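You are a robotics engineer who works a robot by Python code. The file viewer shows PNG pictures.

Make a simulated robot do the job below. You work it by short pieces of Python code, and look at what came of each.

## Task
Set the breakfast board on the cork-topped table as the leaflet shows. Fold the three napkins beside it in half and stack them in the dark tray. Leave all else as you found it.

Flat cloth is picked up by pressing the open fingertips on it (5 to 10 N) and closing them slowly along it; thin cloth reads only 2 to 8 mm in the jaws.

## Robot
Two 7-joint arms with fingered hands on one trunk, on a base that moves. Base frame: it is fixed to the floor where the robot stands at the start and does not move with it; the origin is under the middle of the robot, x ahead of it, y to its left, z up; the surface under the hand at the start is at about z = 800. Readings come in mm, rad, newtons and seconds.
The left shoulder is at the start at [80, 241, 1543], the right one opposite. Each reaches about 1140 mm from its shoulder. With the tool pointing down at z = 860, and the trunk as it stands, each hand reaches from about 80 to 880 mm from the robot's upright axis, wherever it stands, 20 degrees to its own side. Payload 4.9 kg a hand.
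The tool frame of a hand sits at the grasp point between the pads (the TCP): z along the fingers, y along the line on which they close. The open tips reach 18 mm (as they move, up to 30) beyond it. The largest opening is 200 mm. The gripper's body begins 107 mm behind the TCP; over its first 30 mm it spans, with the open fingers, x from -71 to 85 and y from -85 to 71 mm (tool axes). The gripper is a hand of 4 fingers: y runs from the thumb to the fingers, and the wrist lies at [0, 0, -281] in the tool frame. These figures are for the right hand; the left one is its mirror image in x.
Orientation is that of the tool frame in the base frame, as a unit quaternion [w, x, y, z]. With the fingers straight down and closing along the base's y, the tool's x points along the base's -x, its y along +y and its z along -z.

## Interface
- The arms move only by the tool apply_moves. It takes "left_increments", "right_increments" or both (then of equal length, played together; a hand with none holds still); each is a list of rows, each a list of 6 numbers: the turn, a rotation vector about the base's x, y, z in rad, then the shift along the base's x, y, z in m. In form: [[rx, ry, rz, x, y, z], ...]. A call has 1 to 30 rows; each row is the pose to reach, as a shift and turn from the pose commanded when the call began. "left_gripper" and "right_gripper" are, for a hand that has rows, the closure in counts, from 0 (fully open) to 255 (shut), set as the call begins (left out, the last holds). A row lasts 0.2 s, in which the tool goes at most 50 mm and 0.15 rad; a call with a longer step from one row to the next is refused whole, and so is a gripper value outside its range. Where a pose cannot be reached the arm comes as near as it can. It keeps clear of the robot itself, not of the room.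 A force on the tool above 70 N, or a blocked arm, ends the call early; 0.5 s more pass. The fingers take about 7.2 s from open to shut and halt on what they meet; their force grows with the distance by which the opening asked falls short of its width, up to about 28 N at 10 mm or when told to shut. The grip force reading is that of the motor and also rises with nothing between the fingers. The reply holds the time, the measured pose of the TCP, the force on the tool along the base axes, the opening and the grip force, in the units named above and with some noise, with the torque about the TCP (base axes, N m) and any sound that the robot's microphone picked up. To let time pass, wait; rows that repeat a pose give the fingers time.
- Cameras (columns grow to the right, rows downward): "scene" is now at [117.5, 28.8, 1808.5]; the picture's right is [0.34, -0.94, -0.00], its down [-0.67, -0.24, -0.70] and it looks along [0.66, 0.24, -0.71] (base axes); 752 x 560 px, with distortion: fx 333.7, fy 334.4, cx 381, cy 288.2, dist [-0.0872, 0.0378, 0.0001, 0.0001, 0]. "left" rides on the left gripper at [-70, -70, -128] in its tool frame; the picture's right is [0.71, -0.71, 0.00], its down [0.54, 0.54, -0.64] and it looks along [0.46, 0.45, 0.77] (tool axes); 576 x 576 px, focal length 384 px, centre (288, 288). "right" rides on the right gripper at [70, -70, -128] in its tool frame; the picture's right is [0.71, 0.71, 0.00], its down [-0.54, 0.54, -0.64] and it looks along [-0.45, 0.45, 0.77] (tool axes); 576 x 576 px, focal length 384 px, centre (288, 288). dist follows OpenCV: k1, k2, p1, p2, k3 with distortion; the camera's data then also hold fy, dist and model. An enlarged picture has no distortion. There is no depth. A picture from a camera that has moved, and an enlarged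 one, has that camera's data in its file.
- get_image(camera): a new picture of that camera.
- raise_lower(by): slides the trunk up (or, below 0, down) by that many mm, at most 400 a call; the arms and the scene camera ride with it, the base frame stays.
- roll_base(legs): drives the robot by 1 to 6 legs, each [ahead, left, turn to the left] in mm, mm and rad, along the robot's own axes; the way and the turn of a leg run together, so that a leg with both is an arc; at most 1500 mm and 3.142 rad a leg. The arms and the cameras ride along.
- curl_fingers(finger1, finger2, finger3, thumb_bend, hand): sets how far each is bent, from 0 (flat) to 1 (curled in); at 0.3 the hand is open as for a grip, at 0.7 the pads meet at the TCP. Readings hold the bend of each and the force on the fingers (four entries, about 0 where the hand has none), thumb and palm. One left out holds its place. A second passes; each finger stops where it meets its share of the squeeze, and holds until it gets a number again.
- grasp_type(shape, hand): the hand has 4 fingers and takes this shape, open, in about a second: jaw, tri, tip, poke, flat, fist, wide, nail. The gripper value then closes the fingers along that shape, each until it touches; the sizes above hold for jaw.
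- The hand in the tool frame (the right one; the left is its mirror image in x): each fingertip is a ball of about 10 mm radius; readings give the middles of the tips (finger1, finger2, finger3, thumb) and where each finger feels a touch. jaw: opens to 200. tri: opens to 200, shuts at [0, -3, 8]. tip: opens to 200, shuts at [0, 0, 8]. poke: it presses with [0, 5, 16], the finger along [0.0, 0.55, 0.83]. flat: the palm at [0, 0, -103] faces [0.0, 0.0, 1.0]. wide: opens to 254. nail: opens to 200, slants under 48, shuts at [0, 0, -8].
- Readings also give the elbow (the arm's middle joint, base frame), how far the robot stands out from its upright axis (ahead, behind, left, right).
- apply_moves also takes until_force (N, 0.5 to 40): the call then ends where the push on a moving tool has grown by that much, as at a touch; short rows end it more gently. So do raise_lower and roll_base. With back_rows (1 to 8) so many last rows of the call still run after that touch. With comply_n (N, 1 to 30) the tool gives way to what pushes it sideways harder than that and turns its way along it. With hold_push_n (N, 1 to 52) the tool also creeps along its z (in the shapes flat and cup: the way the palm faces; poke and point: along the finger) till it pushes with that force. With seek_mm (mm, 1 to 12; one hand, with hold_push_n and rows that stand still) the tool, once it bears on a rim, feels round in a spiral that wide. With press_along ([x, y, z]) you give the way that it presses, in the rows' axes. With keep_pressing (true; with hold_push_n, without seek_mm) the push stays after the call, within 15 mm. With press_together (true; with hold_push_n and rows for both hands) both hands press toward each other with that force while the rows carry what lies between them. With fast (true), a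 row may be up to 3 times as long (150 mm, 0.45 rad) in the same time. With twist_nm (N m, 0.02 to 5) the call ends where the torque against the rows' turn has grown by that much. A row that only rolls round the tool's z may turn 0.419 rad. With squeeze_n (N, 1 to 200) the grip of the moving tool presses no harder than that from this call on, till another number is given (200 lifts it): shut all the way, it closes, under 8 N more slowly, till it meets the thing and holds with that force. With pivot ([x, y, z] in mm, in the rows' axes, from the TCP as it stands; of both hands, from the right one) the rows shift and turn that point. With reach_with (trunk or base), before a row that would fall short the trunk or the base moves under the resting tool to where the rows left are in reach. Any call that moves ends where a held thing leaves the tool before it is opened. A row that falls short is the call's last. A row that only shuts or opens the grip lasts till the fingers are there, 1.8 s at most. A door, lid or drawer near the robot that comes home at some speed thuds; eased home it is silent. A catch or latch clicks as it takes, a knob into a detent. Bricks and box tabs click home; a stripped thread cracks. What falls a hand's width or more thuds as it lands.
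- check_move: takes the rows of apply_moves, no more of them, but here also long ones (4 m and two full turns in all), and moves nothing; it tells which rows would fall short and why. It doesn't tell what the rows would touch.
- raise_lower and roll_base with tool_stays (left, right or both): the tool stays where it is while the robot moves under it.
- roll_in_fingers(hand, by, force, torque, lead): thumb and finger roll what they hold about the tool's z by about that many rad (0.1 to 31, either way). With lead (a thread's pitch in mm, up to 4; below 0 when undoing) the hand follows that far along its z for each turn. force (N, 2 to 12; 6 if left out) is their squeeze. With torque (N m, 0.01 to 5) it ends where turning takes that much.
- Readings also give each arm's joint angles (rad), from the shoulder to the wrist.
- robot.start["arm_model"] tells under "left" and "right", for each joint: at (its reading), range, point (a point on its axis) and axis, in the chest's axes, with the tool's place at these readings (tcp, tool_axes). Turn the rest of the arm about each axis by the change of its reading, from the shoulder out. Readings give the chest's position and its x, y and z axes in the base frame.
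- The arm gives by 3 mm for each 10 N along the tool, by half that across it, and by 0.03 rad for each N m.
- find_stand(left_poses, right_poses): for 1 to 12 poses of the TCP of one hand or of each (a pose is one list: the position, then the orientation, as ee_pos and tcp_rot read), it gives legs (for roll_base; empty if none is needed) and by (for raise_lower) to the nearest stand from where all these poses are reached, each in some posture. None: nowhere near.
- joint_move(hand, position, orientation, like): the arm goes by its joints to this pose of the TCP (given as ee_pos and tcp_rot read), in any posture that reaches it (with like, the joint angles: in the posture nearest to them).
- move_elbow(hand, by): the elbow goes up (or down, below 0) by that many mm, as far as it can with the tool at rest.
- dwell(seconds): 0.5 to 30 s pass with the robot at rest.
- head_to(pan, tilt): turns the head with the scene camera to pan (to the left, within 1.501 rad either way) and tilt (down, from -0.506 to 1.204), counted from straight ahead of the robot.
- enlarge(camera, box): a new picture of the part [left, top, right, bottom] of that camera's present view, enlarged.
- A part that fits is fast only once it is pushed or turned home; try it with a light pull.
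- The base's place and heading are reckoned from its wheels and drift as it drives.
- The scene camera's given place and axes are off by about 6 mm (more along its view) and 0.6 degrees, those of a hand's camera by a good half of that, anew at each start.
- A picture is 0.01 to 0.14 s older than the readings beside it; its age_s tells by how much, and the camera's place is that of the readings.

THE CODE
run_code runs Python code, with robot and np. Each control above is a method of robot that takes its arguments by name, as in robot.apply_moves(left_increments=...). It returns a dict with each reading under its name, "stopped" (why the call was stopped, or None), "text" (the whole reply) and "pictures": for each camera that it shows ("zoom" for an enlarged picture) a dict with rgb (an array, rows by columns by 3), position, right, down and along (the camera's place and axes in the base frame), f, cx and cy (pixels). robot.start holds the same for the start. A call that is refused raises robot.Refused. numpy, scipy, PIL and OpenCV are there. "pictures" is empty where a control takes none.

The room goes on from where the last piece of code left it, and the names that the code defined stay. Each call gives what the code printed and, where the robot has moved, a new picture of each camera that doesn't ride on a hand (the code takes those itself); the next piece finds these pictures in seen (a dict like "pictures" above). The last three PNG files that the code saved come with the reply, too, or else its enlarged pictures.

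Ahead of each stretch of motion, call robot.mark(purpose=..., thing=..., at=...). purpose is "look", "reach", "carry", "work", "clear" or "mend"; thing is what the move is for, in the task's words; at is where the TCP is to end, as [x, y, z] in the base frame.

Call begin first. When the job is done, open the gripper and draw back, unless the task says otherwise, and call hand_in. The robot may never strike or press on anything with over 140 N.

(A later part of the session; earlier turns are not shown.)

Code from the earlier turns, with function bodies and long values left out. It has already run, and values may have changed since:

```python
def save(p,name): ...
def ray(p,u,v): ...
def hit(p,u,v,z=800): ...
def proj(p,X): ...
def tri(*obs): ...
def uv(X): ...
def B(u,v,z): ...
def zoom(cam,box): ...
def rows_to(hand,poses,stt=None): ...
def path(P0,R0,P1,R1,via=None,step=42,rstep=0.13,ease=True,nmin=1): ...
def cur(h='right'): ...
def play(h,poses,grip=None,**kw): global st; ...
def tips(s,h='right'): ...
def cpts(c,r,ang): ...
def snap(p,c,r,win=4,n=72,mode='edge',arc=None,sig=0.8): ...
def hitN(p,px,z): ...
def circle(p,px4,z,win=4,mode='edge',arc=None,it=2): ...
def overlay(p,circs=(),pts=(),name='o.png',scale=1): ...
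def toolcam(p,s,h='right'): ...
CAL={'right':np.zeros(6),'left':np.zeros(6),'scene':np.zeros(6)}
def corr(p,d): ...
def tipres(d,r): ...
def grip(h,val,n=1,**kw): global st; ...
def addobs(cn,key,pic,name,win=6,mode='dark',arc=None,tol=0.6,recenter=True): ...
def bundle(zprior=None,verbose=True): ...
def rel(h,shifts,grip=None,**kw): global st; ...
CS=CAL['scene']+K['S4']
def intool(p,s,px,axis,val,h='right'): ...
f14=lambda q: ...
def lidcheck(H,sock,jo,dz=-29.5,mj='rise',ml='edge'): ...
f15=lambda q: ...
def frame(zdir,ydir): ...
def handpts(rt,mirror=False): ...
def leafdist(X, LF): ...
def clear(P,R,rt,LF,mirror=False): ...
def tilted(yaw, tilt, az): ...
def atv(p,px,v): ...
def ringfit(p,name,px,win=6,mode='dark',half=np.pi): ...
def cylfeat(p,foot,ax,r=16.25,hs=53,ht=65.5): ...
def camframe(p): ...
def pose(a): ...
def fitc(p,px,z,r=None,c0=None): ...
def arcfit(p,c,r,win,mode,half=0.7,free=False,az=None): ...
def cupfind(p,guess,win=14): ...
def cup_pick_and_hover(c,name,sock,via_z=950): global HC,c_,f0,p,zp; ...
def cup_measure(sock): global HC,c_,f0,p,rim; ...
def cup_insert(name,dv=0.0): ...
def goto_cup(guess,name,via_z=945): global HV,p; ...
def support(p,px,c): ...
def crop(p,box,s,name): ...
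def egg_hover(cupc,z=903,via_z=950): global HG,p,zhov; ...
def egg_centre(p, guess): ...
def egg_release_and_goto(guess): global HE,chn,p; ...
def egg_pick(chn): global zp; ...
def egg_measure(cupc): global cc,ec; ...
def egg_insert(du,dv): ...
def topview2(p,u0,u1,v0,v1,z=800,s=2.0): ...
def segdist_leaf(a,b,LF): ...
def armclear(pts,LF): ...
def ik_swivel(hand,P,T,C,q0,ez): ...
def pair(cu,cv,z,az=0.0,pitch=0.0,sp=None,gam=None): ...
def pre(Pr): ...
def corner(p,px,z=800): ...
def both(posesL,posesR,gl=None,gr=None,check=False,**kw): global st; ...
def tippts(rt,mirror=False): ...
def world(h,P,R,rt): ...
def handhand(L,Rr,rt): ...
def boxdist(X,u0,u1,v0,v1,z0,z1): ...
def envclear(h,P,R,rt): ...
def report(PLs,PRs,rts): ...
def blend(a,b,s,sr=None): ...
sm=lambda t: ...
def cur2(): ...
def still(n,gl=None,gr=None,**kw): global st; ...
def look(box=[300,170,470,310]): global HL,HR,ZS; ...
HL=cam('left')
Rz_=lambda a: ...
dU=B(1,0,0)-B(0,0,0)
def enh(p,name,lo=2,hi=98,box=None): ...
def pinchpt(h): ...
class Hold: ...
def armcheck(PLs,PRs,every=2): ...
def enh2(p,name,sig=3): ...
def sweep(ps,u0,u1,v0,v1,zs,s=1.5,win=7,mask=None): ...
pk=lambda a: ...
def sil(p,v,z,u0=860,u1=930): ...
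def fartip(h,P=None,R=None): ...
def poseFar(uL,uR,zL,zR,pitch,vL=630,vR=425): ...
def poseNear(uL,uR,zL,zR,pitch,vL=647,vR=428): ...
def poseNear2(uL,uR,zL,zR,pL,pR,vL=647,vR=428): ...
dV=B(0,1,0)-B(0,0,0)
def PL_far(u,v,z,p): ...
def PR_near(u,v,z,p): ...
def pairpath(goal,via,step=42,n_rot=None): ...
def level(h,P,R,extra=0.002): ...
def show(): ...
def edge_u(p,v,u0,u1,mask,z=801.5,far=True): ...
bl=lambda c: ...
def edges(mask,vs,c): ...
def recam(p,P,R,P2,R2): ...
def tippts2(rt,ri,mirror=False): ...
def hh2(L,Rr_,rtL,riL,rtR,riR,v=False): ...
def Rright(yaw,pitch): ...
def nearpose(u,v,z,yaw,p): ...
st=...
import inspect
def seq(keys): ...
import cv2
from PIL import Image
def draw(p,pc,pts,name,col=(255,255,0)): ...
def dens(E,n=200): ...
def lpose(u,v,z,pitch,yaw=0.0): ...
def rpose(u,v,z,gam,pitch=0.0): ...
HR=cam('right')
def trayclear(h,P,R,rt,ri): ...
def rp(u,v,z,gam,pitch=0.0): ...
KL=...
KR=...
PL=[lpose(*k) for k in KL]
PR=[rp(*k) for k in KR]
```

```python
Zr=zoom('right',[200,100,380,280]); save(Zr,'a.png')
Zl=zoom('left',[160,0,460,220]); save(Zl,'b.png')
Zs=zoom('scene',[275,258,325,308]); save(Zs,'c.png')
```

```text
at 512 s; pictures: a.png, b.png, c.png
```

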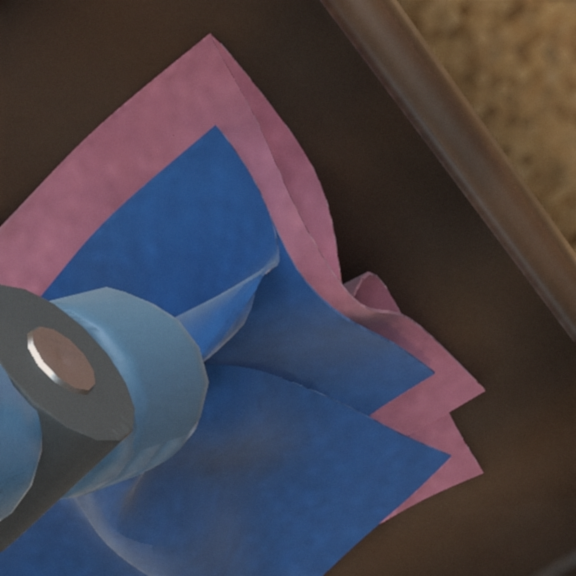

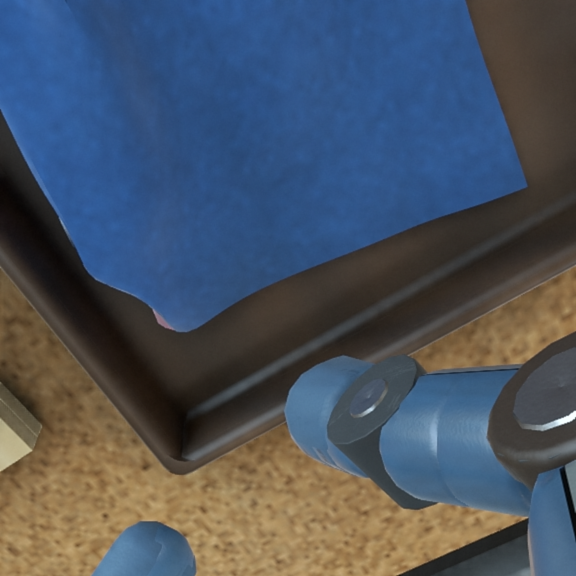

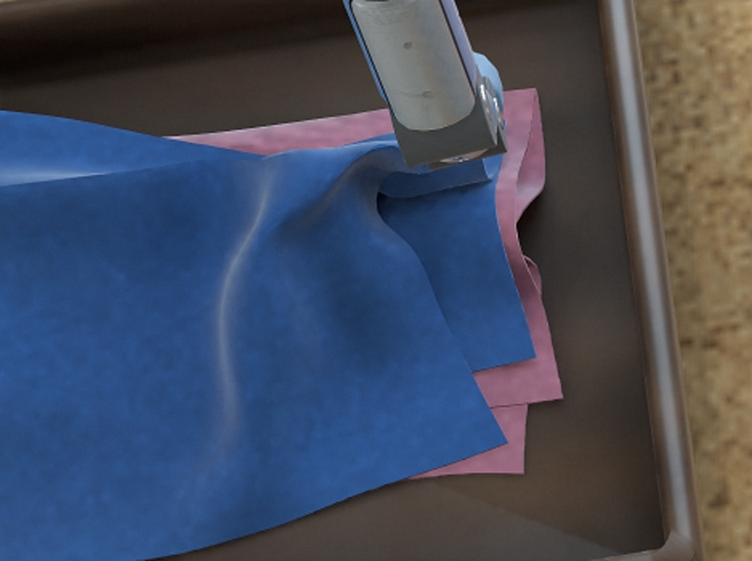

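```python
def camat(pic,Pn,Rn,h):
    P,R=cur(h); q=dict(pic); Q=Rn@R.T
    q['position']=Pn+Q@(np.array(pic['position'])-P)
    for k in ('right','down','along'): q[k]=Q@np.array(pic[k])
    return q
HRc=corr(HR,CAL['right'])
old=camat(HRc,np.array([869.9,250.2,940.9]),rpose(0,0,0,9)[1],'right')
for px in [(8.4,309),(31,288.5),(84,279),(110,279),(130,262),(180,245),(230,212),(7.6,337),(0,349)]:
    print(px,[uv(hit(old,*px,z)).round().tolist() for z in (830,845,860,875)])
Zc=corr(Zs,CS); Zrc=corr(Zr,CAL['right'])
for n,a,b in [('bottom corner',(536,357),(434,372)),('top corner',(508,443),(450,455)),('pleat tip',(491,180),(277,264)),('pink top corner',(563,398),(485,391)),('pink bottom corner',(523,473),(483,473)),('pink fold',(535,88),(210,34))]:
    X,e=tri((Zc,*a),(Zrc,*b)); print(n,uv(X).round(),e)
print(uv(hit(Zrc,216,126,835)).round())
Zc=corr(ZS,CS)
for px in [(101,446),(133,215),(190,172),(330,178),(420,190),(470,203),(330,428),(430,418)]: print(px,uv(hit(Zc,*px,812)).round(),uv(hit(Zc,*px,835)).round())
```

```text
(8.4, 309) [[841.0, 684.0, 830.0], [843.0, 664.0, 845.0], [846.0, 643.0, 860.0], [848.0, 623.0, 875.0]]
(31, 288.5) [[842.0, 648.0, 830.0], [845.0, 630.0, 845.0], [847.0, 613.0, 860.0], [849.0, 595.0, 875.0]]
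(84, 279) [[823.0, 606.0, 830.0], [827.0, 591.0, 845.0], [830.0, 576.0, 860.0], [834.0, 561.0, 875.0]]
(110, 279) [[812.0, 590.0, 830.0], [816.0, 576.0, 845.0], [820.0, 562.0, 860.0], [824.0, 548.0, 875.0]]
(130, 262) [[813.0, 565.0, 830.0], [817.0, 552.0, 845.0], [821.0, 540.0, 860.0], [825.0, 527.0, 875.0]]
(180, 245) [[801.0, 524.0, 830.0], [806.0, 514.0, 845.0], [811.0, 504.0, 860.0], [816.0, 494.0, 875.0]]
(230, 212) [[800.0, 477.0, 830.0], [805.0, 470.0, 845.0], [810.0, 463.0, 860.0], [815.0, 457.0, 875.0]]
(7.6, 337) [[824.0, 717.0, 830.0], [827.0, 694.0, 845.0], [831.0, 672.0, 860.0], [834.0, 650.0, 875.0]]
(0, 349) [[819.0, 737.0, 830.0], [823.0, 714.0, 845.0], [827.0, 690.0, 860.0], [831.0, 666.0, 875.0]]
bottom corner [815. 399. 813.] [0.2, 0.2]
top corner [792. 410. 810.] [0.3, 0.3]
pleat tip [864. 403. 831.] [0.7, 0.7]
pink top corner [802. 393. 811.] [0.3, 0.3]
pink bottom corner [783. 407. 809.] [0.3, 0.3]
pink fold [901. 389. 812.] [0.0, 0.0]
[893. 394. 835.]
(101, 446) [793. 666. 812.] [783. 657. 835.]
(133, 215) [922. 647. 812.] [909. 638. 835.]
(190, 172) [942. 617. 812.] [928. 609. 835.]
(330, 178) [923. 543. 812.] [910. 537. 835.]
(420, 190) [907. 497. 812.] [894. 491. 835.]
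(470, 203) [894. 471. 812.] [881. 467. 835.]
(330, 428) [780. 552. 812.] [771. 546. 835.]
(430, 418) [776. 502. 812.] [766. 497. 835.]
at 512 s; pictures: none, as the robot has not moved
```

```python
old=camat(HRc,np.array([889.3,247.3,880.7]),rpose(0,0,0,6,0.05)[1],'right')
for px in [(25,333),(30,318),(48,294),(85,297),(120,272),(170,257),(230,222),(330,167)]:
    print(px,[uv(hit(old,*px,z)).round().tolist() for z in (815,830,845)])
import glob,os
print(sorted(glob.glob('*.png'),key=os.path.getmtime)[-30:]); print(os.getcwd())
Zl2=zoom('left',[130,0,330,200]); save(Zl2,'a.png')
Zs2=zoom('scene',[222,258,272,318]); 
Image.fromarray(enh(Zs2['rgb']) if callable(enh) else Zs2['rgb']).save('b.png')
```

```text
(25, 333) [[857.0, 632.0, 815.0], [860.0, 611.0, 830.0], [864.0, 589.0, 845.0]]
(30, 318) [[862.0, 615.0, 815.0], [865.0, 595.0, 830.0], [868.0, 575.0, 845.0]]
(48, 294) [[865.0, 586.0, 815.0], [868.0, 568.0, 830.0], [871.0, 550.0, 845.0]]
(85, 297) [[849.0, 571.0, 815.0], [853.0, 554.0, 830.0], [857.0, 538.0, 845.0]]
(120, 272) [[847.0, 537.0, 815.0], [851.0, 523.0, 830.0], [855.0, 509.0, 845.0]]
(170, 257) [[834.0, 505.0, 815.0], [840.0, 494.0, 830.0], [845.0, 482.0, 845.0]]
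(230, 222) [[829.0, 461.0, 815.0], [835.0, 453.0, 830.0], [840.0, 446.0, 845.0]]
(330, 167) [[819.0, 400.0, 815.0], [826.0, 398.0, 830.0], [832.0, 395.0, 845.0]]
['left.png', 'right.png', 'top.png', 'd.png', 'a.png', 'b.png', 'c.png']
/workdir/runs/start0
Traceback (most recent call last):
  File "code253", line 8, in <module>
    Image.fromarray(enh(Zs2['rgb']) if callable(enh) else Zs2['rgb']).save('b.png')
                    ~~~^^^^^^^^^^^^
TypeError: enh() missing 1 required positional argument: 'name'
at 512 s; pictures: a.png
```

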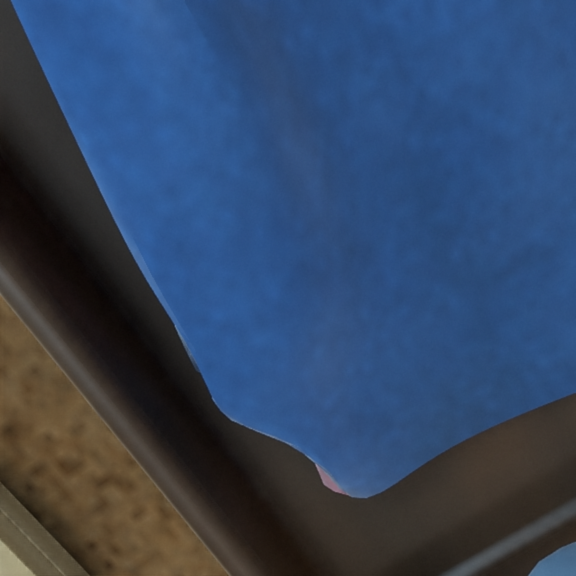

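```python
Zs2=zoom('scene',[222,258,272,308]); save(Zs2,'b.png')
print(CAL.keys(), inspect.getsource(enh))
def lcorr(p):
    q=dict(p); q['position']=np.array(p['position'])+dU*4+dV*4; return q
Zlc=lcorr(Zl2); Zc=corr(ZS,CS)
for n,a,b in [('fold end',(133,217),(360,497)),('notch',(190,172),(222,415)),('notch mid',(160,197),(315,462))]:
    X,e=tri((Zc,*a),(Zlc,*b)); print(n,uv(X).round(),e)
X,e=tri((Zc,101,446),(lcorr(HL),434,97)); print('corner',uv(X).round(),e)
```

```text
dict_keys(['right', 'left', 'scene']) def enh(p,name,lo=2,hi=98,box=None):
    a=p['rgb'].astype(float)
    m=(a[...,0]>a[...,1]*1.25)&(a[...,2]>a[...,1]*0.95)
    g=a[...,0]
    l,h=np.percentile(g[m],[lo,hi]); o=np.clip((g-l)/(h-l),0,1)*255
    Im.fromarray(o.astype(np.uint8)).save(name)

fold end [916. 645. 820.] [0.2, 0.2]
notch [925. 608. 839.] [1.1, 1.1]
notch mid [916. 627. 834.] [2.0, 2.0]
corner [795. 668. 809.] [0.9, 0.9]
at 512 s; pictures: b.png
```

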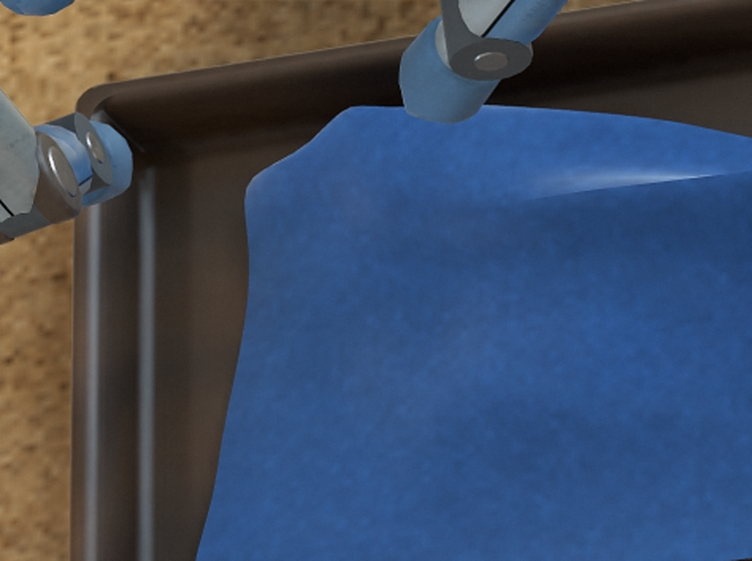

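```python
from scipy import ndimage as ndi
def rect(p,us,vs,z):
    UU,VV=np.meshgrid(us,vs,indexing='ij')
    X=B(0,0,z)[None,None]+UU[...,None]*dU+VV[...,None]*dV
    q=proj(p,X.reshape(-1,3)).reshape(len(us),len(vs),2).astype(np.float32)
    g=np.log(p['rgb'].astype(np.float32).sum(2)+30)
    return cv2.remap(g,q[...,0],q[...,1],cv2.INTER_LINEAR,borderValue=np.nan)
def avgzoom(c,box,n=4):
    ps=[zoom(c,box) for _ in range(n)]; q=dict(ps[0]); q['rgb']=np.mean([p['rgb'].astype(np.float32) for p in ps],0); return q
ZA=corr(avgzoom('scene',[222,255,282,315]),CS); ZB=lcorr(avgzoom('left',[130,0,450,320]))
def sweep(A,Bq,us,vs,zs,win=7,s1=0.9,s2=4):
    C=[]
    for z in zs:
        a=rect(A,us,vs,z); b=rect(Bq,us,vs,z); m=np.isnan(a)|np.isnan(b); a=np.nan_to_num(a,nan=np.nanmean(a)); b=np.nan_to_num(b,nan=np.nanmean(b))
        a=ndi.gaussian_filter(a,s1)-ndi.gaussian_filter(a,s2); b=ndi.gaussian_filter(b,s1)-ndi.gaussian_filter(b,s2)
        a=np.clip(a,-0.03,0.03); b=np.clip(b,-0.03,0.03)
        c=ndi.gaussian_filter(a*b,win)/np.sqrt(ndi.gaussian_filter(a*a,win)*ndi.gaussian_filter(b*b,win)); c[m]=0; C.append(c)
    return np.array(C)
us=np.arange(780,940,1.0); vs=np.arange(540,680,1.0); zs=np.arange(795,880,1.5)
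C=sweep(ZA,ZB,us,vs,zs,win=6)
Zm=zs[C.argmax(0)]; Q=C.max(0)
print('     ',[int(v) for v in vs[20:130:12]])
for i in range(20,150,8): print(int(us[i]),[ '%d(%.1f)'%(Zm[i,j],Q[i,j]) for j in range(20,130,12)])
Image.fromarray(ZB['rgb'].astype(np.uint8)).save('a.png')
```

```text
code255:17: RuntimeWarning: invalid value encountered in divide
  c=ndi.gaussian_filter(a*b,win)/np.sqrt(ndi.gaussian_filter(a*a,win)*ndi.gaussian_filter(b*b,win)); c[m]=0; C.append(c)
      [560, 572, 584, 596, 608, 620, 632, 644, 656, 668]
800 ['795(0.0)', '795(0.0)', '795(0.0)', '795(0.0)', '840(0.1)', '808(0.8)', '808(0.9)', '808(0.9)', '808(0.9)', '808(0.8)']
808 ['795(0.0)', '795(0.0)', '795(0.0)', '795(0.0)', '796(0.3)', '808(0.5)', '808(0.7)', '808(0.7)', '808(0.8)', '802(0.9)']
816 ['795(0.0)', '795(0.0)', '795(0.0)', '862(0.2)', '810(0.3)', '808(0.4)', '808(0.4)', '877(0.5)', '870(0.8)', '802(0.9)']
824 ['795(0.0)', '795(0.0)', '795(0.0)', '831(0.3)', '810(0.3)', '808(0.5)', '810(0.4)', '874(0.7)', '874(0.8)', '858(0.8)']
832 ['795(0.0)', '795(0.0)', '877(0.4)', '831(0.4)', '811(0.3)', '810(0.3)', '810(0.4)', '810(0.7)', '802(0.8)', '858(0.8)']
840 ['795(0.0)', '795(0.0)', '813(0.2)', '814(0.4)', '813(0.3)', '811(0.3)', '810(0.4)', '808(0.7)', '801(0.9)', '846(0.8)']
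848 ['795(0.0)', '795(0.0)', '817(0.5)', '816(0.6)', '816(0.4)', '811(0.4)', '811(0.4)', '810(0.8)', '802(0.9)', '799(0.8)']
856 ['795(0.0)', '835(0.3)', '817(0.6)', '816(0.6)', '814(0.5)', '811(0.5)', '811(0.5)', '808(0.8)', '801(0.9)', '798(0.8)']
864 ['795(0.0)', '832(0.3)', '817(0.4)', '816(0.5)', '814(0.3)', '813(0.4)', '811(0.5)', '808(0.8)', '801(0.9)', '796(0.8)']
872 ['858(0.2)', '825(0.4)', '832(0.5)', '816(0.4)', '831(0.3)', '814(0.5)', '811(0.6)', '807(0.7)', '801(0.9)', '796(0.8)']
880 ['879(0.3)', '835(0.5)', '834(0.6)', '825(0.5)', '822(0.4)', '814(0.5)', '814(0.6)', '807(0.7)', '801(0.9)', '795(0.7)']
888 ['840(0.5)', '838(0.7)', '835(0.6)', '828(0.6)', '823(0.5)', '816(0.3)', '816(0.7)', '808(0.7)', '799(0.9)', '795(0.8)']
896 ['837(0.6)', '838(0.6)', '837(0.5)', '831(0.7)', '826(0.5)', '822(0.4)', '817(0.7)', '796(0.7)', '796(0.9)', '795(0.8)']
904 ['844(0.7)', '838(0.6)', '859(0.5)', '838(0.6)', '835(0.4)', '835(0.5)', '825(0.7)', '814(0.8)', '796(0.9)', '795(0.8)']
912 ['841(0.6)', '835(0.4)', '853(0.3)', '841(0.8)', '838(0.8)', '835(0.8)', '825(0.7)', '814(0.8)', '796(0.9)', '795(0.8)']
920 ['877(0.3)', '822(0.1)', '817(0.2)', '844(0.7)', '838(0.8)', '835(0.6)', '828(0.4)', '822(0.8)', '814(0.8)', '795(0.8)']
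928 ['858(0.3)', '811(0.1)', '811(0.2)', '846(0.6)', '841(0.9)', '844(0.6)', '846(0.5)', '822(0.7)', '816(0.8)', '802(0.7)']
at 512 s; pictures: a.png
```

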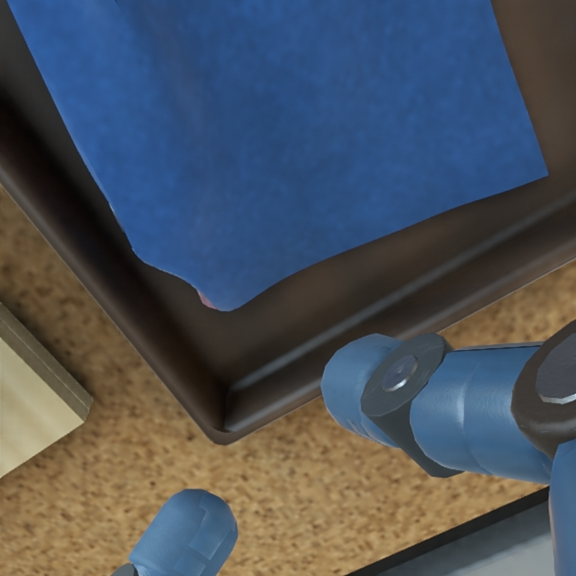

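```python
ZA=corr(avgzoom('scene',[268,255,328,315]),CS); ZB=corr(avgzoom('right',[150,90,390,330]),CAL['right'])
us=np.arange(780,940,1.0); vs=np.arange(370,520,1.0); zs=np.arange(800,875,1.0)
with np.errstate(all='ignore'): C=np.nan_to_num(sweep(ZA,ZB,us,vs,zs,win=4))
Zm=zs[C.argmax(0)]; Q=C.max(0)
print('     ',[int(v) for v in vs[25:130:10]])
for i in range(50,140,6): print(int(us[i]),' '.join('%d(%.1f)'%(Zm[i,j],Q[i,j]) for j in range(25,130,10)))
Image.fromarray(ZB['rgb'].astype(np.uint8)).save('a.png'); Image.fromarray(ZA['rgb'].astype(np.uint8)).save('b.png')
print([ (j['range']) for j in robot.start['arm_model']['right']['joints']] if 'joints' in robot.start['arm_model']['right'] else robot.start['arm_model']['right'])
```

```text
[395, 405, 415, 425, 435, 445, 455, 465, 475, 485, 495]
830 817(0.8) 858(0.6) 815(0.8) 817(0.8) 833(0.5) 831(0.8) 832(0.7) 858(0.6) 821(0.7) 821(0.9) 828(0.7)
836 821(0.7) 800(0.5) 815(0.4) 818(0.8) 834(0.7) 833(0.8) 834(0.3) 835(0.3) 824(0.7) 821(0.9) 818(0.7)
842 813(0.7) 815(0.5) 821(0.6) 821(0.7) 840(0.3) 836(0.7) 858(0.2) 813(0.3) 829(0.4) 819(0.7) 819(0.5)
848 855(0.5) 824(0.8) 820(0.6) 870(0.7) 867(0.4) 855(0.4) 853(0.7) 817(0.4) 807(0.4) 823(0.4) 862(0.5)
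854 825(0.7) 822(0.8) 800(0.4) 868(0.7) 805(0.6) 856(0.6) 854(0.8) 852(0.7) 811(0.4) 832(0.4) 862(0.6)
860 823(0.8) 819(0.7) 838(0.5) 867(0.6) 810(0.7) 857(0.6) 854(0.7) 855(0.5) 839(0.4) 847(0.3) 862(0.5)
866 818(0.7) 858(0.7) 859(0.7) 820(0.6) 810(0.7) 873(0.8) 825(0.5) 861(0.5) 861(0.3) 858(0.3) 858(0.3)
872 836(0.7) 858(0.7) 859(0.8) 819(0.6) 810(0.8) 873(0.9) 874(0.4) 863(0.5) 865(0.6) 857(0.5) 857(0.7)
878 820(0.8) 859(0.4) 859(0.7) 839(0.6) 814(0.6) 873(0.6) 874(0.3) 864(0.3) 864(0.6) 862(0.6) 859(0.8)
884 813(0.9) 817(0.5) 867(0.8) 818(0.6) 816(0.6) 811(0.5) 874(0.5) 838(0.3) 863(0.5) 859(0.7) 859(0.8)
890 811(0.9) 821(0.4) 819(0.7) 867(0.7) 815(0.7) 814(0.8) 815(0.5) 813(0.4) 850(0.4) 859(0.7) 826(0.7)
896 812(0.9) 823(0.3) 818(0.6) 819(0.5) 814(0.7) 814(1.0) 814(0.9) 813(0.7) 852(0.6) 861(0.4) 818(0.7)
902 812(0.8) 850(0.3) 813(0.6) 864(0.6) 813(0.7) 814(1.0) 815(1.0) 815(0.9) 845(0.8) 814(0.2) 813(0.6)
908 812(0.5) 862(0.4) 863(0.7) 862(0.7) 813(0.5) 814(1.0) 815(1.0) 815(1.0) 840(0.8) 809(0.4) 805(0.5)
914 846(0.7) 808(0.1) 863(0.8) 863(0.6) 868(0.3) 857(0.7) 815(0.9) 814(0.7) 839(0.5) 807(0.6) 800(0.0)
{'at': [0.65747, 0.7196, -1.55142, 1.74777, 0.72606, -1.71426, -0.55467], 'range': [[-1.8675, 1.8675], [-1.15192, 2.16421], [-2.56563, 2.56563], [0.03491, 2.56563], [-2.86234, 2.86234], [-2.00713, 2.00713], [-3.00197, 3.00197]], 'point': [[73.3, -240.7, 110.8], [73.7, -240.7, 0.5], [144.1, -294.8, -100.1], [334.2, -388.5, -334.2], [428.8, -288.1, -345.3], [574.9, -51.9, -304.0], [575.4, -51.9, -374.0]], 'axis': [[0.0041, -0.0001, -1.0], [-0.6111, -0.7915, -0.0024], [0.5248, -0.4029, -0.7499], [0.5807, -0.4747, 0.6614], [0.5203, 0.8412, 0.147], [0.85, -0.5268, 0.0063], [0.0075, 0.0002, -1.0]], 'slides': [False, False, False, False, False, False, False], 'tcp':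 [577.0, -51.9, -584.7], 'tool_axes': [[-1.0, 0.0002, -0.0075], [0.0002, 1.0, 0.0002], [0.0075, 0.0002, -1.0]]}
at 512 s; pictures: a.png, b.png
```

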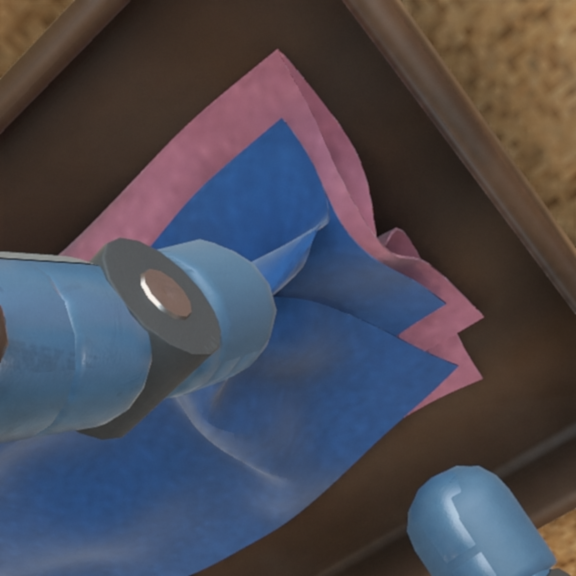

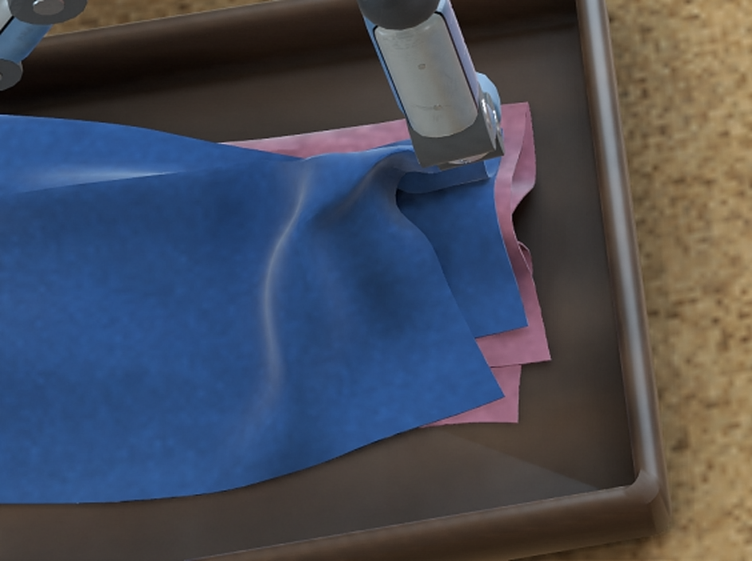

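```python
G0=rpose(872,445,841,-3); P0,R0=cur('right')
ps=path(P0,R0,*G0,via=[B(871,442,900)],step=24)
La=cur('left'); Lb=(B(870,700,985),La[1])
PLs=[blend(La,Lb,sm(min(1,(i+1)/5))) for i in range(len(ps))]
print([round(hh2(a,b,30,145,32,145)) for a,b in zip(PLs,ps)],trayclear('right',*G0,32,145),trayclear('right',*G0,10,118),envclear('right',*G0,32))
print(both(PLs,ps,check=True)[:60]); armcheck(PLs,ps)
```

```text
[30, 25, 19, 25, 39, 38, 38] [63.2, 14.4, 40.2, 85.6] [76.9, 31.4, 18.8, 110.7] {'leaf': np.float64(196.2900058096782), 'tray': np.float64(14.365623197874285), 'board': np.float64(56.301300848539185), 'holder': np.float64(431.7280190892927)}
every row is in reach
left fingertips at the last pose, as n
left [(0, 0.0, 230, 1418), (2, 0.0, 240, 1437), (4, 0.0, 247, 1449), (6, 0.0, 247, 1449)] [ 1.15  1.4  -2.05  1.73  1.31 -1.14  0.89]
right [(0, 0.0, 215, 1256), (2, 0.0, 196, 1255), (4, 0.0, 173, 1249), (6, 0.0, 162, 1245)] [-0.06  0.81 -1.4   1.05  0.82 -1.34 -1.95]
at 512 s; pictures: scene
```

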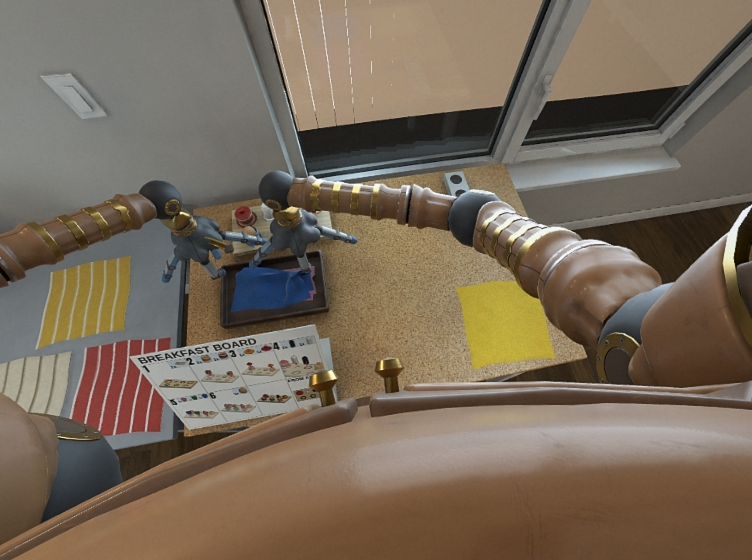

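```python
robot.mark(purpose='mend',thing='blue napkin',at=[float(x) for x in G0[0]])
both(PLs,ps)
ks=[(872,445,841)]*2+[(872,445,841.5),(872,445,842),(872,445,842.5),(872,445,843),(872,445,843),(872,445,843),(872,445,843),(871,446,848),(869,448,860),(866,451,876),(864,453,886)]
play('right',[rpose(*k,-3) for k in ks],grip=255,squeeze_n=12)
t=np.array(st['right_fingertips']); print(t, np.linalg.norm(t[1]-t[3]))
look([215,240,335,330])
```

```text
t 513.8 stop None | pos [996.6 503.3 985.5] uv [869.79 699.99 985.5 ] F [0.0, -1.4, -1.5] w 37.7 g 0.0 | elbow [ 557.99  903.16 1454.  ] q [1.159, 1.403, -2.053, 1.749, 1.311, -1.141, 0.895] chest z 1547.4
t 513.8 stop None | pos [945.7 253.5 840.5] uv [872.08 445.07 840.5 ] F [0.8, -0.2, 0.1] w 43.7 g 0.1 | elbow [ 676.25   94.04 1242.  ] q [-0.056, 0.803, -1.389, 1.072, 0.806, -1.349, -1.944] chest z 1547.4
t 516.9 stop None | pos [939.2 263.  886. ] uv [863.74 453.01 886.  ] F [0.5, -0.3, -0.9] w 0.0 g 12.0 | elbow [ 686.12   81.83 1250.  ] q [-0.017, 0.829, -1.401, 1.204, 0.815, -1.442, -1.883] chest z 1547.1
[[ 126.    -0.4    1.9]
 [   0.3    8.3   11.8]
 [-124.1   -0.3    1.1]
 [  -0.1   -8.5   11. ]] 16.823792675850473
at 518 s; pictures: scene, a.png, b.png, c.png
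```

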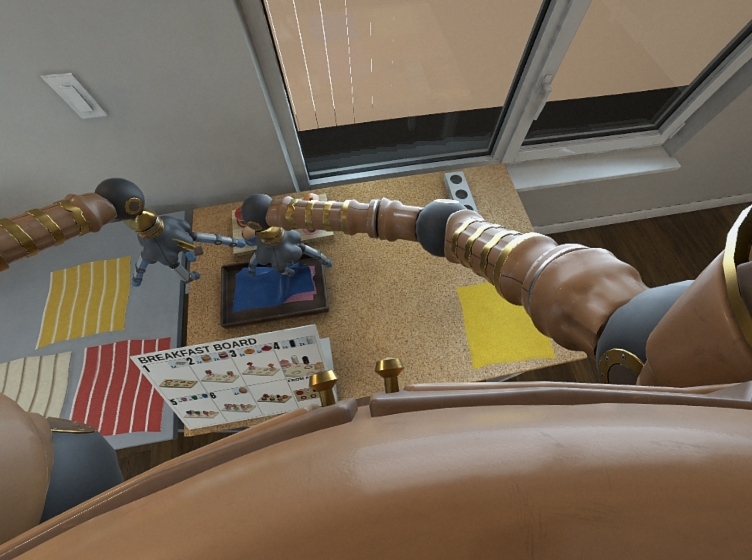

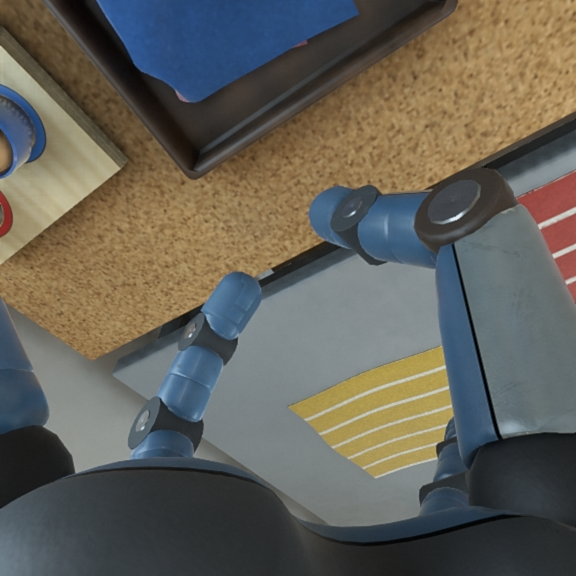

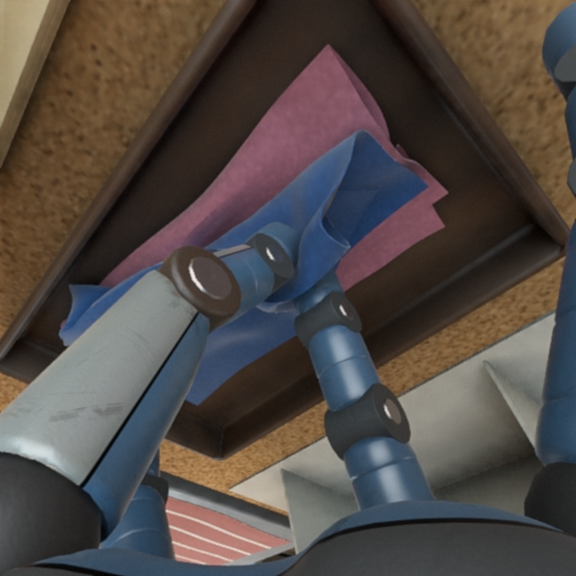

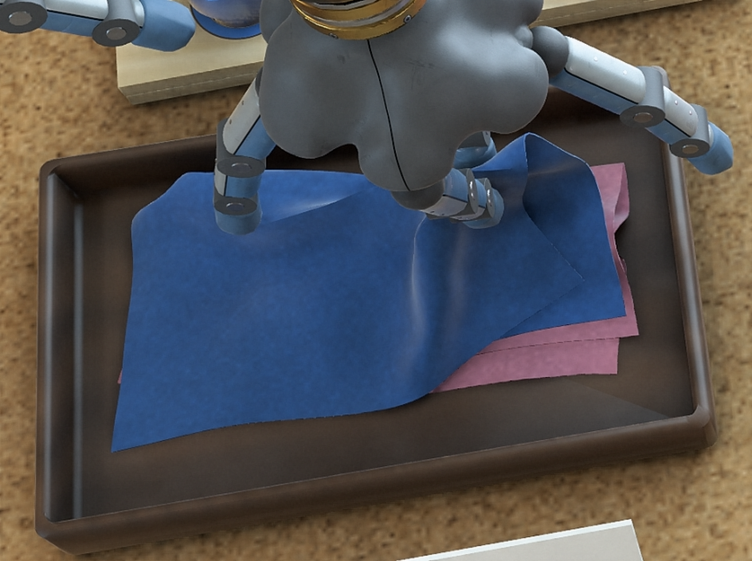

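```python
P0,R0=cur('right'); G=rpose(835,470,1085,-12)
ps=path(P0,R0,*G,via=[B(848,475,970)],step=30)
Lc=cur('left')
print([round(hh2(Lc,b,29,145,10,125)) for b in ps],envclear('right',*G,10))
print(robot.check_move(right_increments=[[float(x) for x in r] for r in rows_to('right',ps)])['text'][:60]); armcheck([Lc]*len(ps),ps)
```

```text
[23, 16, 12, 10, 8, 7, 8, 14, 18] {'leaf': np.float64(162.4391052677566), 'tray': np.float64(245.08672607077222), 'board': np.float64(238.87328398664607), 'holder': np.float64(541.848195259388)}
every row is in reach
right fingertips at the last pose, as 
left [(0, 0.0, 248, 1449), (2, 0.0, 248, 1449), (4, 0.0, 248, 1449), (6, 0.0, 248, 1449), (8, 0.0, 248, 1449)] [ 1.15  1.4  -2.05  1.73  1.32 -1.14  0.89]
right [(0, 0.0, 178, 1253), (2, 0.0, 196, 1262), (4, 0.0, 223, 1274), (6, 0.0, 254, 1288), (8, 0.0, 271, 1296)] [ 0.01  0.95 -1.27  1.55  0.92 -1.8  -1.56]
at 522 s; pictures: scene
```

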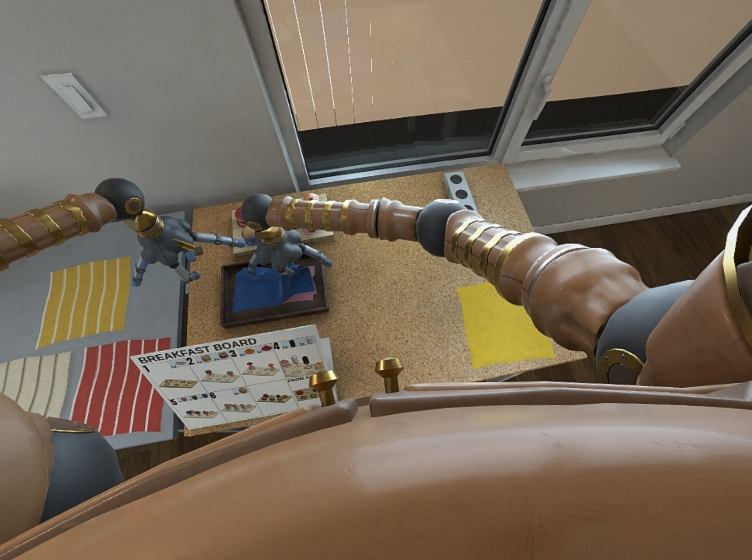

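```python
P0,R0=cur('right'); G=rpose(830,462,1095,-3)
ps=path(P0,R0,*G,via=[B(838,463,960)],step=30)
hs=[round(hh2(Lc,b,29,145,10,125)) for b in ps]; print(hs)
assert min(hs)>12
robot.mark(purpose='mend',thing='blue napkin',at=[float(x) for x in G[0]])
play('right',ps)
look([205,195,355,335])
```

```text
[25, 23, 25, 27, 27, 29, 30, 18, 12, 9]
Traceback (most recent call last):
  File "code260", line 4, in <module>
    assert min(hs)>12
           ^^^^^^^^^^
AssertionError
at 522 s; pictures: none, as the robot has not moved
```

```python
G=rpose(830,435,1095,-5)
ps=path(P0,R0,*G,via=[B(838,465,980)],step=30)
hs=[round(hh2(Lc,b,29,145,10,125)) for b in ps]; print(hs)
assert min(hs)>12
robot.mark(purpose='mend',thing='blue napkin',at=[float(x) for x in G[0]])
play('right',ps)
look([205,195,355,335])
```

```text
[25, 21, 21, 23, 24, 27, 31, 37, 36, 35]
t 524.6 stop None | pos [ 902.6  252.6 1094.9] uv [ 830.11  435.21 1094.9 ] F [1.7, -0.4, -1.6] w 0.0 g 11.6 | elbow [ 727.59   35.45 1301.  ] q [0.108, 0.963, -1.34, 1.672, 0.963, -1.812, -1.642] chest z 1547.9
at 526 s; pictures: scene, a.png, b.png, c.png
```

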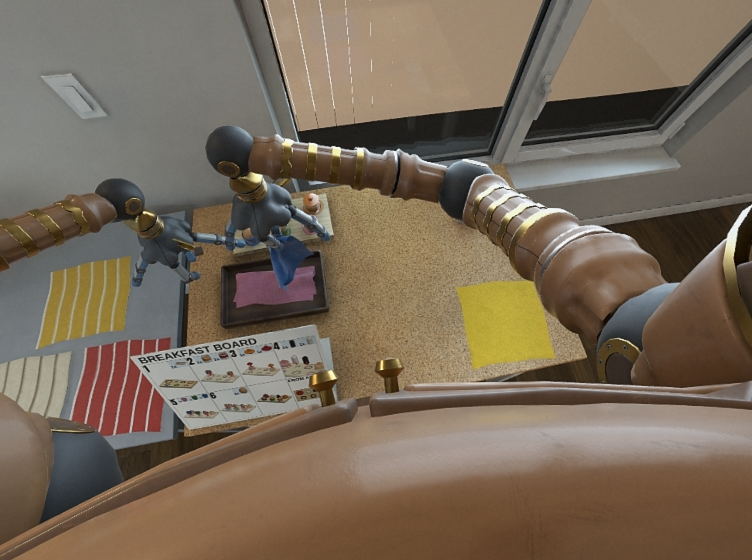

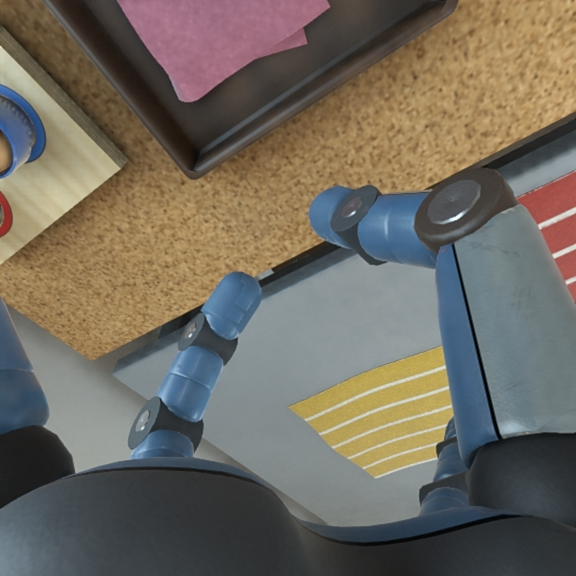

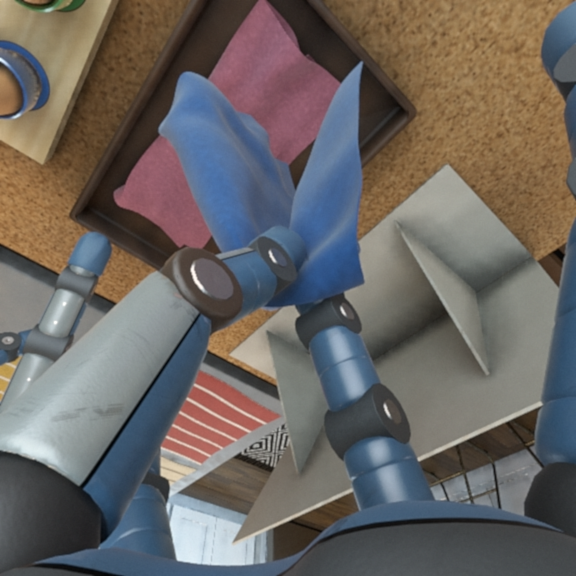

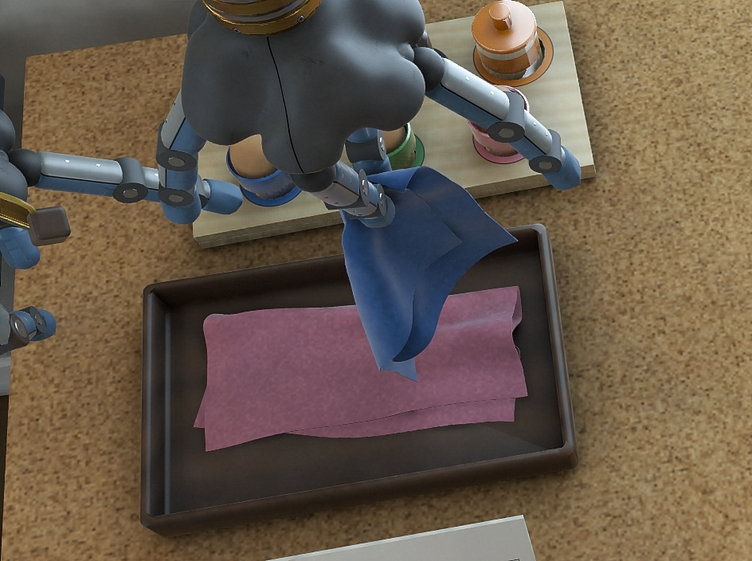

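```python
Zs=zoom('scene',[255,228,325,298]); save(Zs,'a.png')
Zr=zoom('right',[130,40,410,320]); save(Zr,'b.png')
Zc=corr(ZS,CS); HRc=corr(HR,CAL['right'])
for a in [(517,241),(460,243),(416,381),(393,361),(380,370)]:
    o,d=ray(Zc,*a); print(a,[(z,uv(hit(Zc,*a,z)).round()[:2].tolist(),proj(HRc,hit(Zc,*a,z))[0].round().tolist()) for z in (850,900,950,1000,1050)])
```

```text
(517, 241) [(850, [921.0, 380.0], [245.0, -37.0]), (900, [892.0, 375.0], [280.0, -9.0]), (950, [862.0, 369.0], [325.0, 27.0]), (1000, [832.0, 363.0], [384.0, 73.0]), (1050, [802.0, 357.0], [463.0, 136.0])]
(460, 243) [(850, [929.0, 426.0], [203.0, 14.0]), (900, [898.0, 418.0], [234.0, 43.0]), (950, [868.0, 410.0], [272.0, 79.0]), (1000, [838.0, 401.0], [322.0, 126.0]), (1050, [808.0, 393.0], [389.0, 189.0])]
(416, 381) [(850, [813.0, 472.0], [281.0, 154.0]), (900, [789.0, 461.0], [309.0, 183.0]), (950, [765.0, 450.0], [343.0, 219.0]), (1000, [741.0, 440.0], [386.0, 264.0]), (1050, [717.0, 429.0], [442.0, 322.0])]
(393, 361) [(850, [834.0, 488.0], [253.0, 153.0]), (900, [809.0, 476.0], [280.0, 182.0]), (950, [784.0, 465.0], [313.0, 218.0]), (1000, [759.0, 453.0], [355.0, 263.0]), (1050, [734.0, 442.0], [408.0, 321.0])]
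(380, 370) [(850, [828.0, 499.0], [252.0, 165.0]), (900, [803.0, 486.0], [278.0, 194.0]), (950, [779.0, 474.0], [310.0, 229.0]), (1000, [754.0, 462.0], [350.0, 274.0]), (1050, [729.0, 450.0], [402.0, 332.0])]
at 527 s; pictures: a.png, b.png
```

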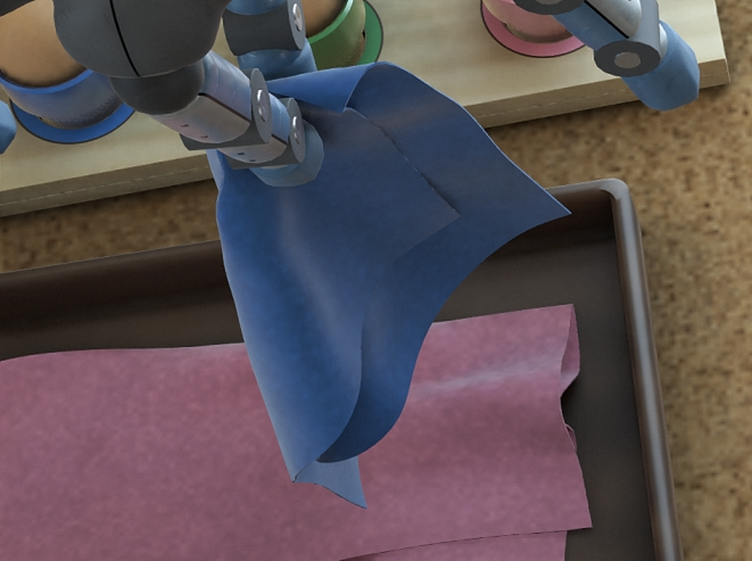

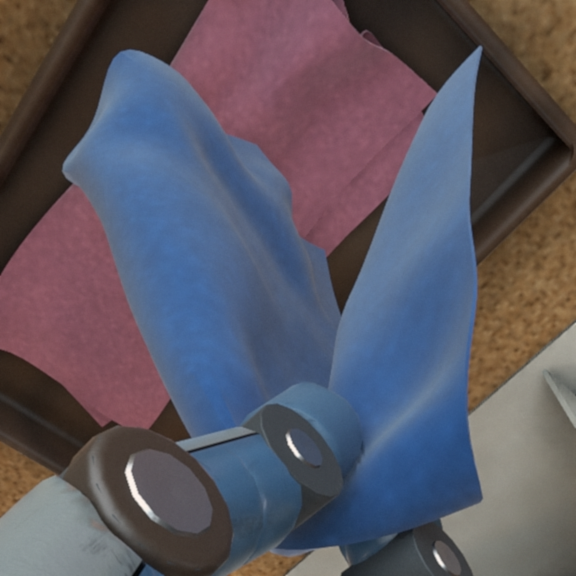

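```python
P0,R0=cur('right'); G=rpose(665,150,1072,-92)
psA=path(P0,R0,*G,via=[B(790,270,1105)],step=30,rstep=0.12)
K=[(668,150,1058),(678,150,1036),(696,150,1008),(720,150,979),(747,150,950),(776,150,922),(806,150,896),(836,150,873),(864,150,856),(888,150,846),(903,150,842)]
psB=[rpose(*k,-92) for k in K]
ps=psA+psB
print(len(ps),[ {k:round(x) for k,x in envclear('right',*p,10).items()} for p in ps[::4]+[ps[-1]]])
print(robot.check_move(right_increments=[[float(x) for x in r] for r in rows_to('right',ps)])['text'][:300]); armcheck([Lc]*len(ps),ps)
```

```text
26 [{'leaf': 160, 'tray': 250, 'board': 251, 'holder': 509}, {'leaf': 149, 'tray': 249, 'board': 246, 'holder': 489}, {'leaf': 145, 'tray': 265, 'board': 243, 'holder': 470}, {'leaf': 159, 'tray': 290, 'board': 302, 'holder': 414}, {'leaf': 166, 'tray': 273, 'board': 302, 'holder': 366}, {'leaf': 215, 'tray': 191, 'board': 201, 'holder': 284}, {'leaf': 296, 'tray': 150, 'board': 150, 'holder': 230}, {'leaf': 307, 'tray': 149, 'board': 139, 'holder': 225}]
every row is in reach
right fingertips at the last pose, as now bent (base frame): [[802.0, -13.0, 835.0], [916.0, -32.0, 829.0], [1026.0, -70.0, 837.0], [912.0, -48.0, 832.0]]
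left [(0, 0.0, 248, 1450), (2, 0.0, 248, 1450), (4, 0.0, 248, 1450), (6, 0.0, 248, 1450), (8, 0.0, 248, 1450), (10, 0.0, 248, 1450), (12, 0.0, 248, 1450), (14, 0.0, 248, 1450), (16, 0.0, 248, 1450), (18, 0.0, 248, 1450), (20, 0.0, 248, 1450), (22, 0.0, 248, 1450), (24, 0.0, 248, 1450), (25, 0.0, 248, 1450)] [ 1.15  1.4  -2.05  1.73  1.32 -1.14  0.89]
right [(0, 0.0, 287, 1297), (2, 0.0, 289, 1275), (4, 0.0, 293, 1249), (6, 0.0, 301, 1230), (8, 0.0, 307, 1225), (10, 0.0, 306, 1217), (12, 0.0, 308, 1209), (14, 0.0, 312, 1205), (16, 0.0, 286, 1206), (18, 0.0, 258, 1204), (20, 0.0, 251, 1201), (22, 0.0, 270, 1203), (24, 0.0, 300, 1212), (25, 0.0, 310, 1216)] [ 0.71  0.74 -1.64  1.43  0.75 -1.42 -0.72]
at 527 s; pictures: scene
```

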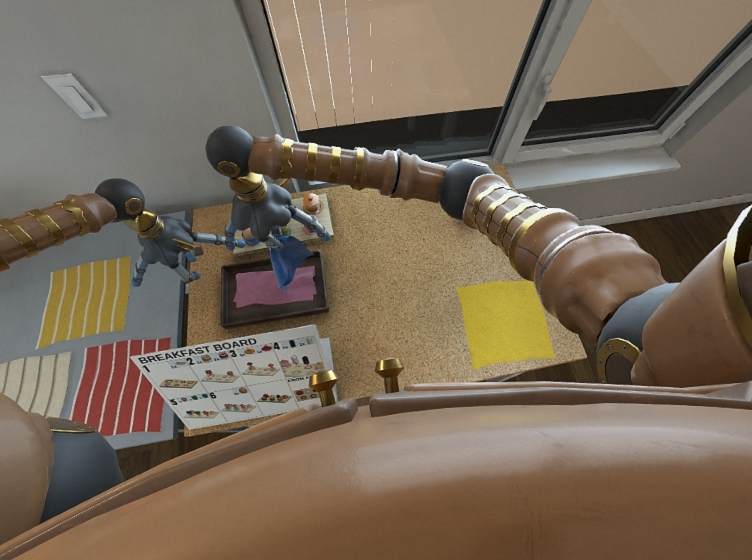

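```python
robot.mark(purpose='mend',thing='blue napkin',at=[float(x) for x in psB[-1][0]])
play('right',psA)
look([320,250,470,400])
```

```text
t 530.5 stop None | pos [ 681.     7.9 1072.8] uv [ 664.39  149.69 1072.8 ] F [-0.3, 2.3, 1.2] w 0.0 g 12.6 | elbow [ 604.06 -262.85 1324.  ] q [0.969, 1.082, -1.967, 2.429, 0.956, -1.7, -0.012] chest z 1547.4
at 532 s; pictures: scene, a.png, b.png, c.png
```

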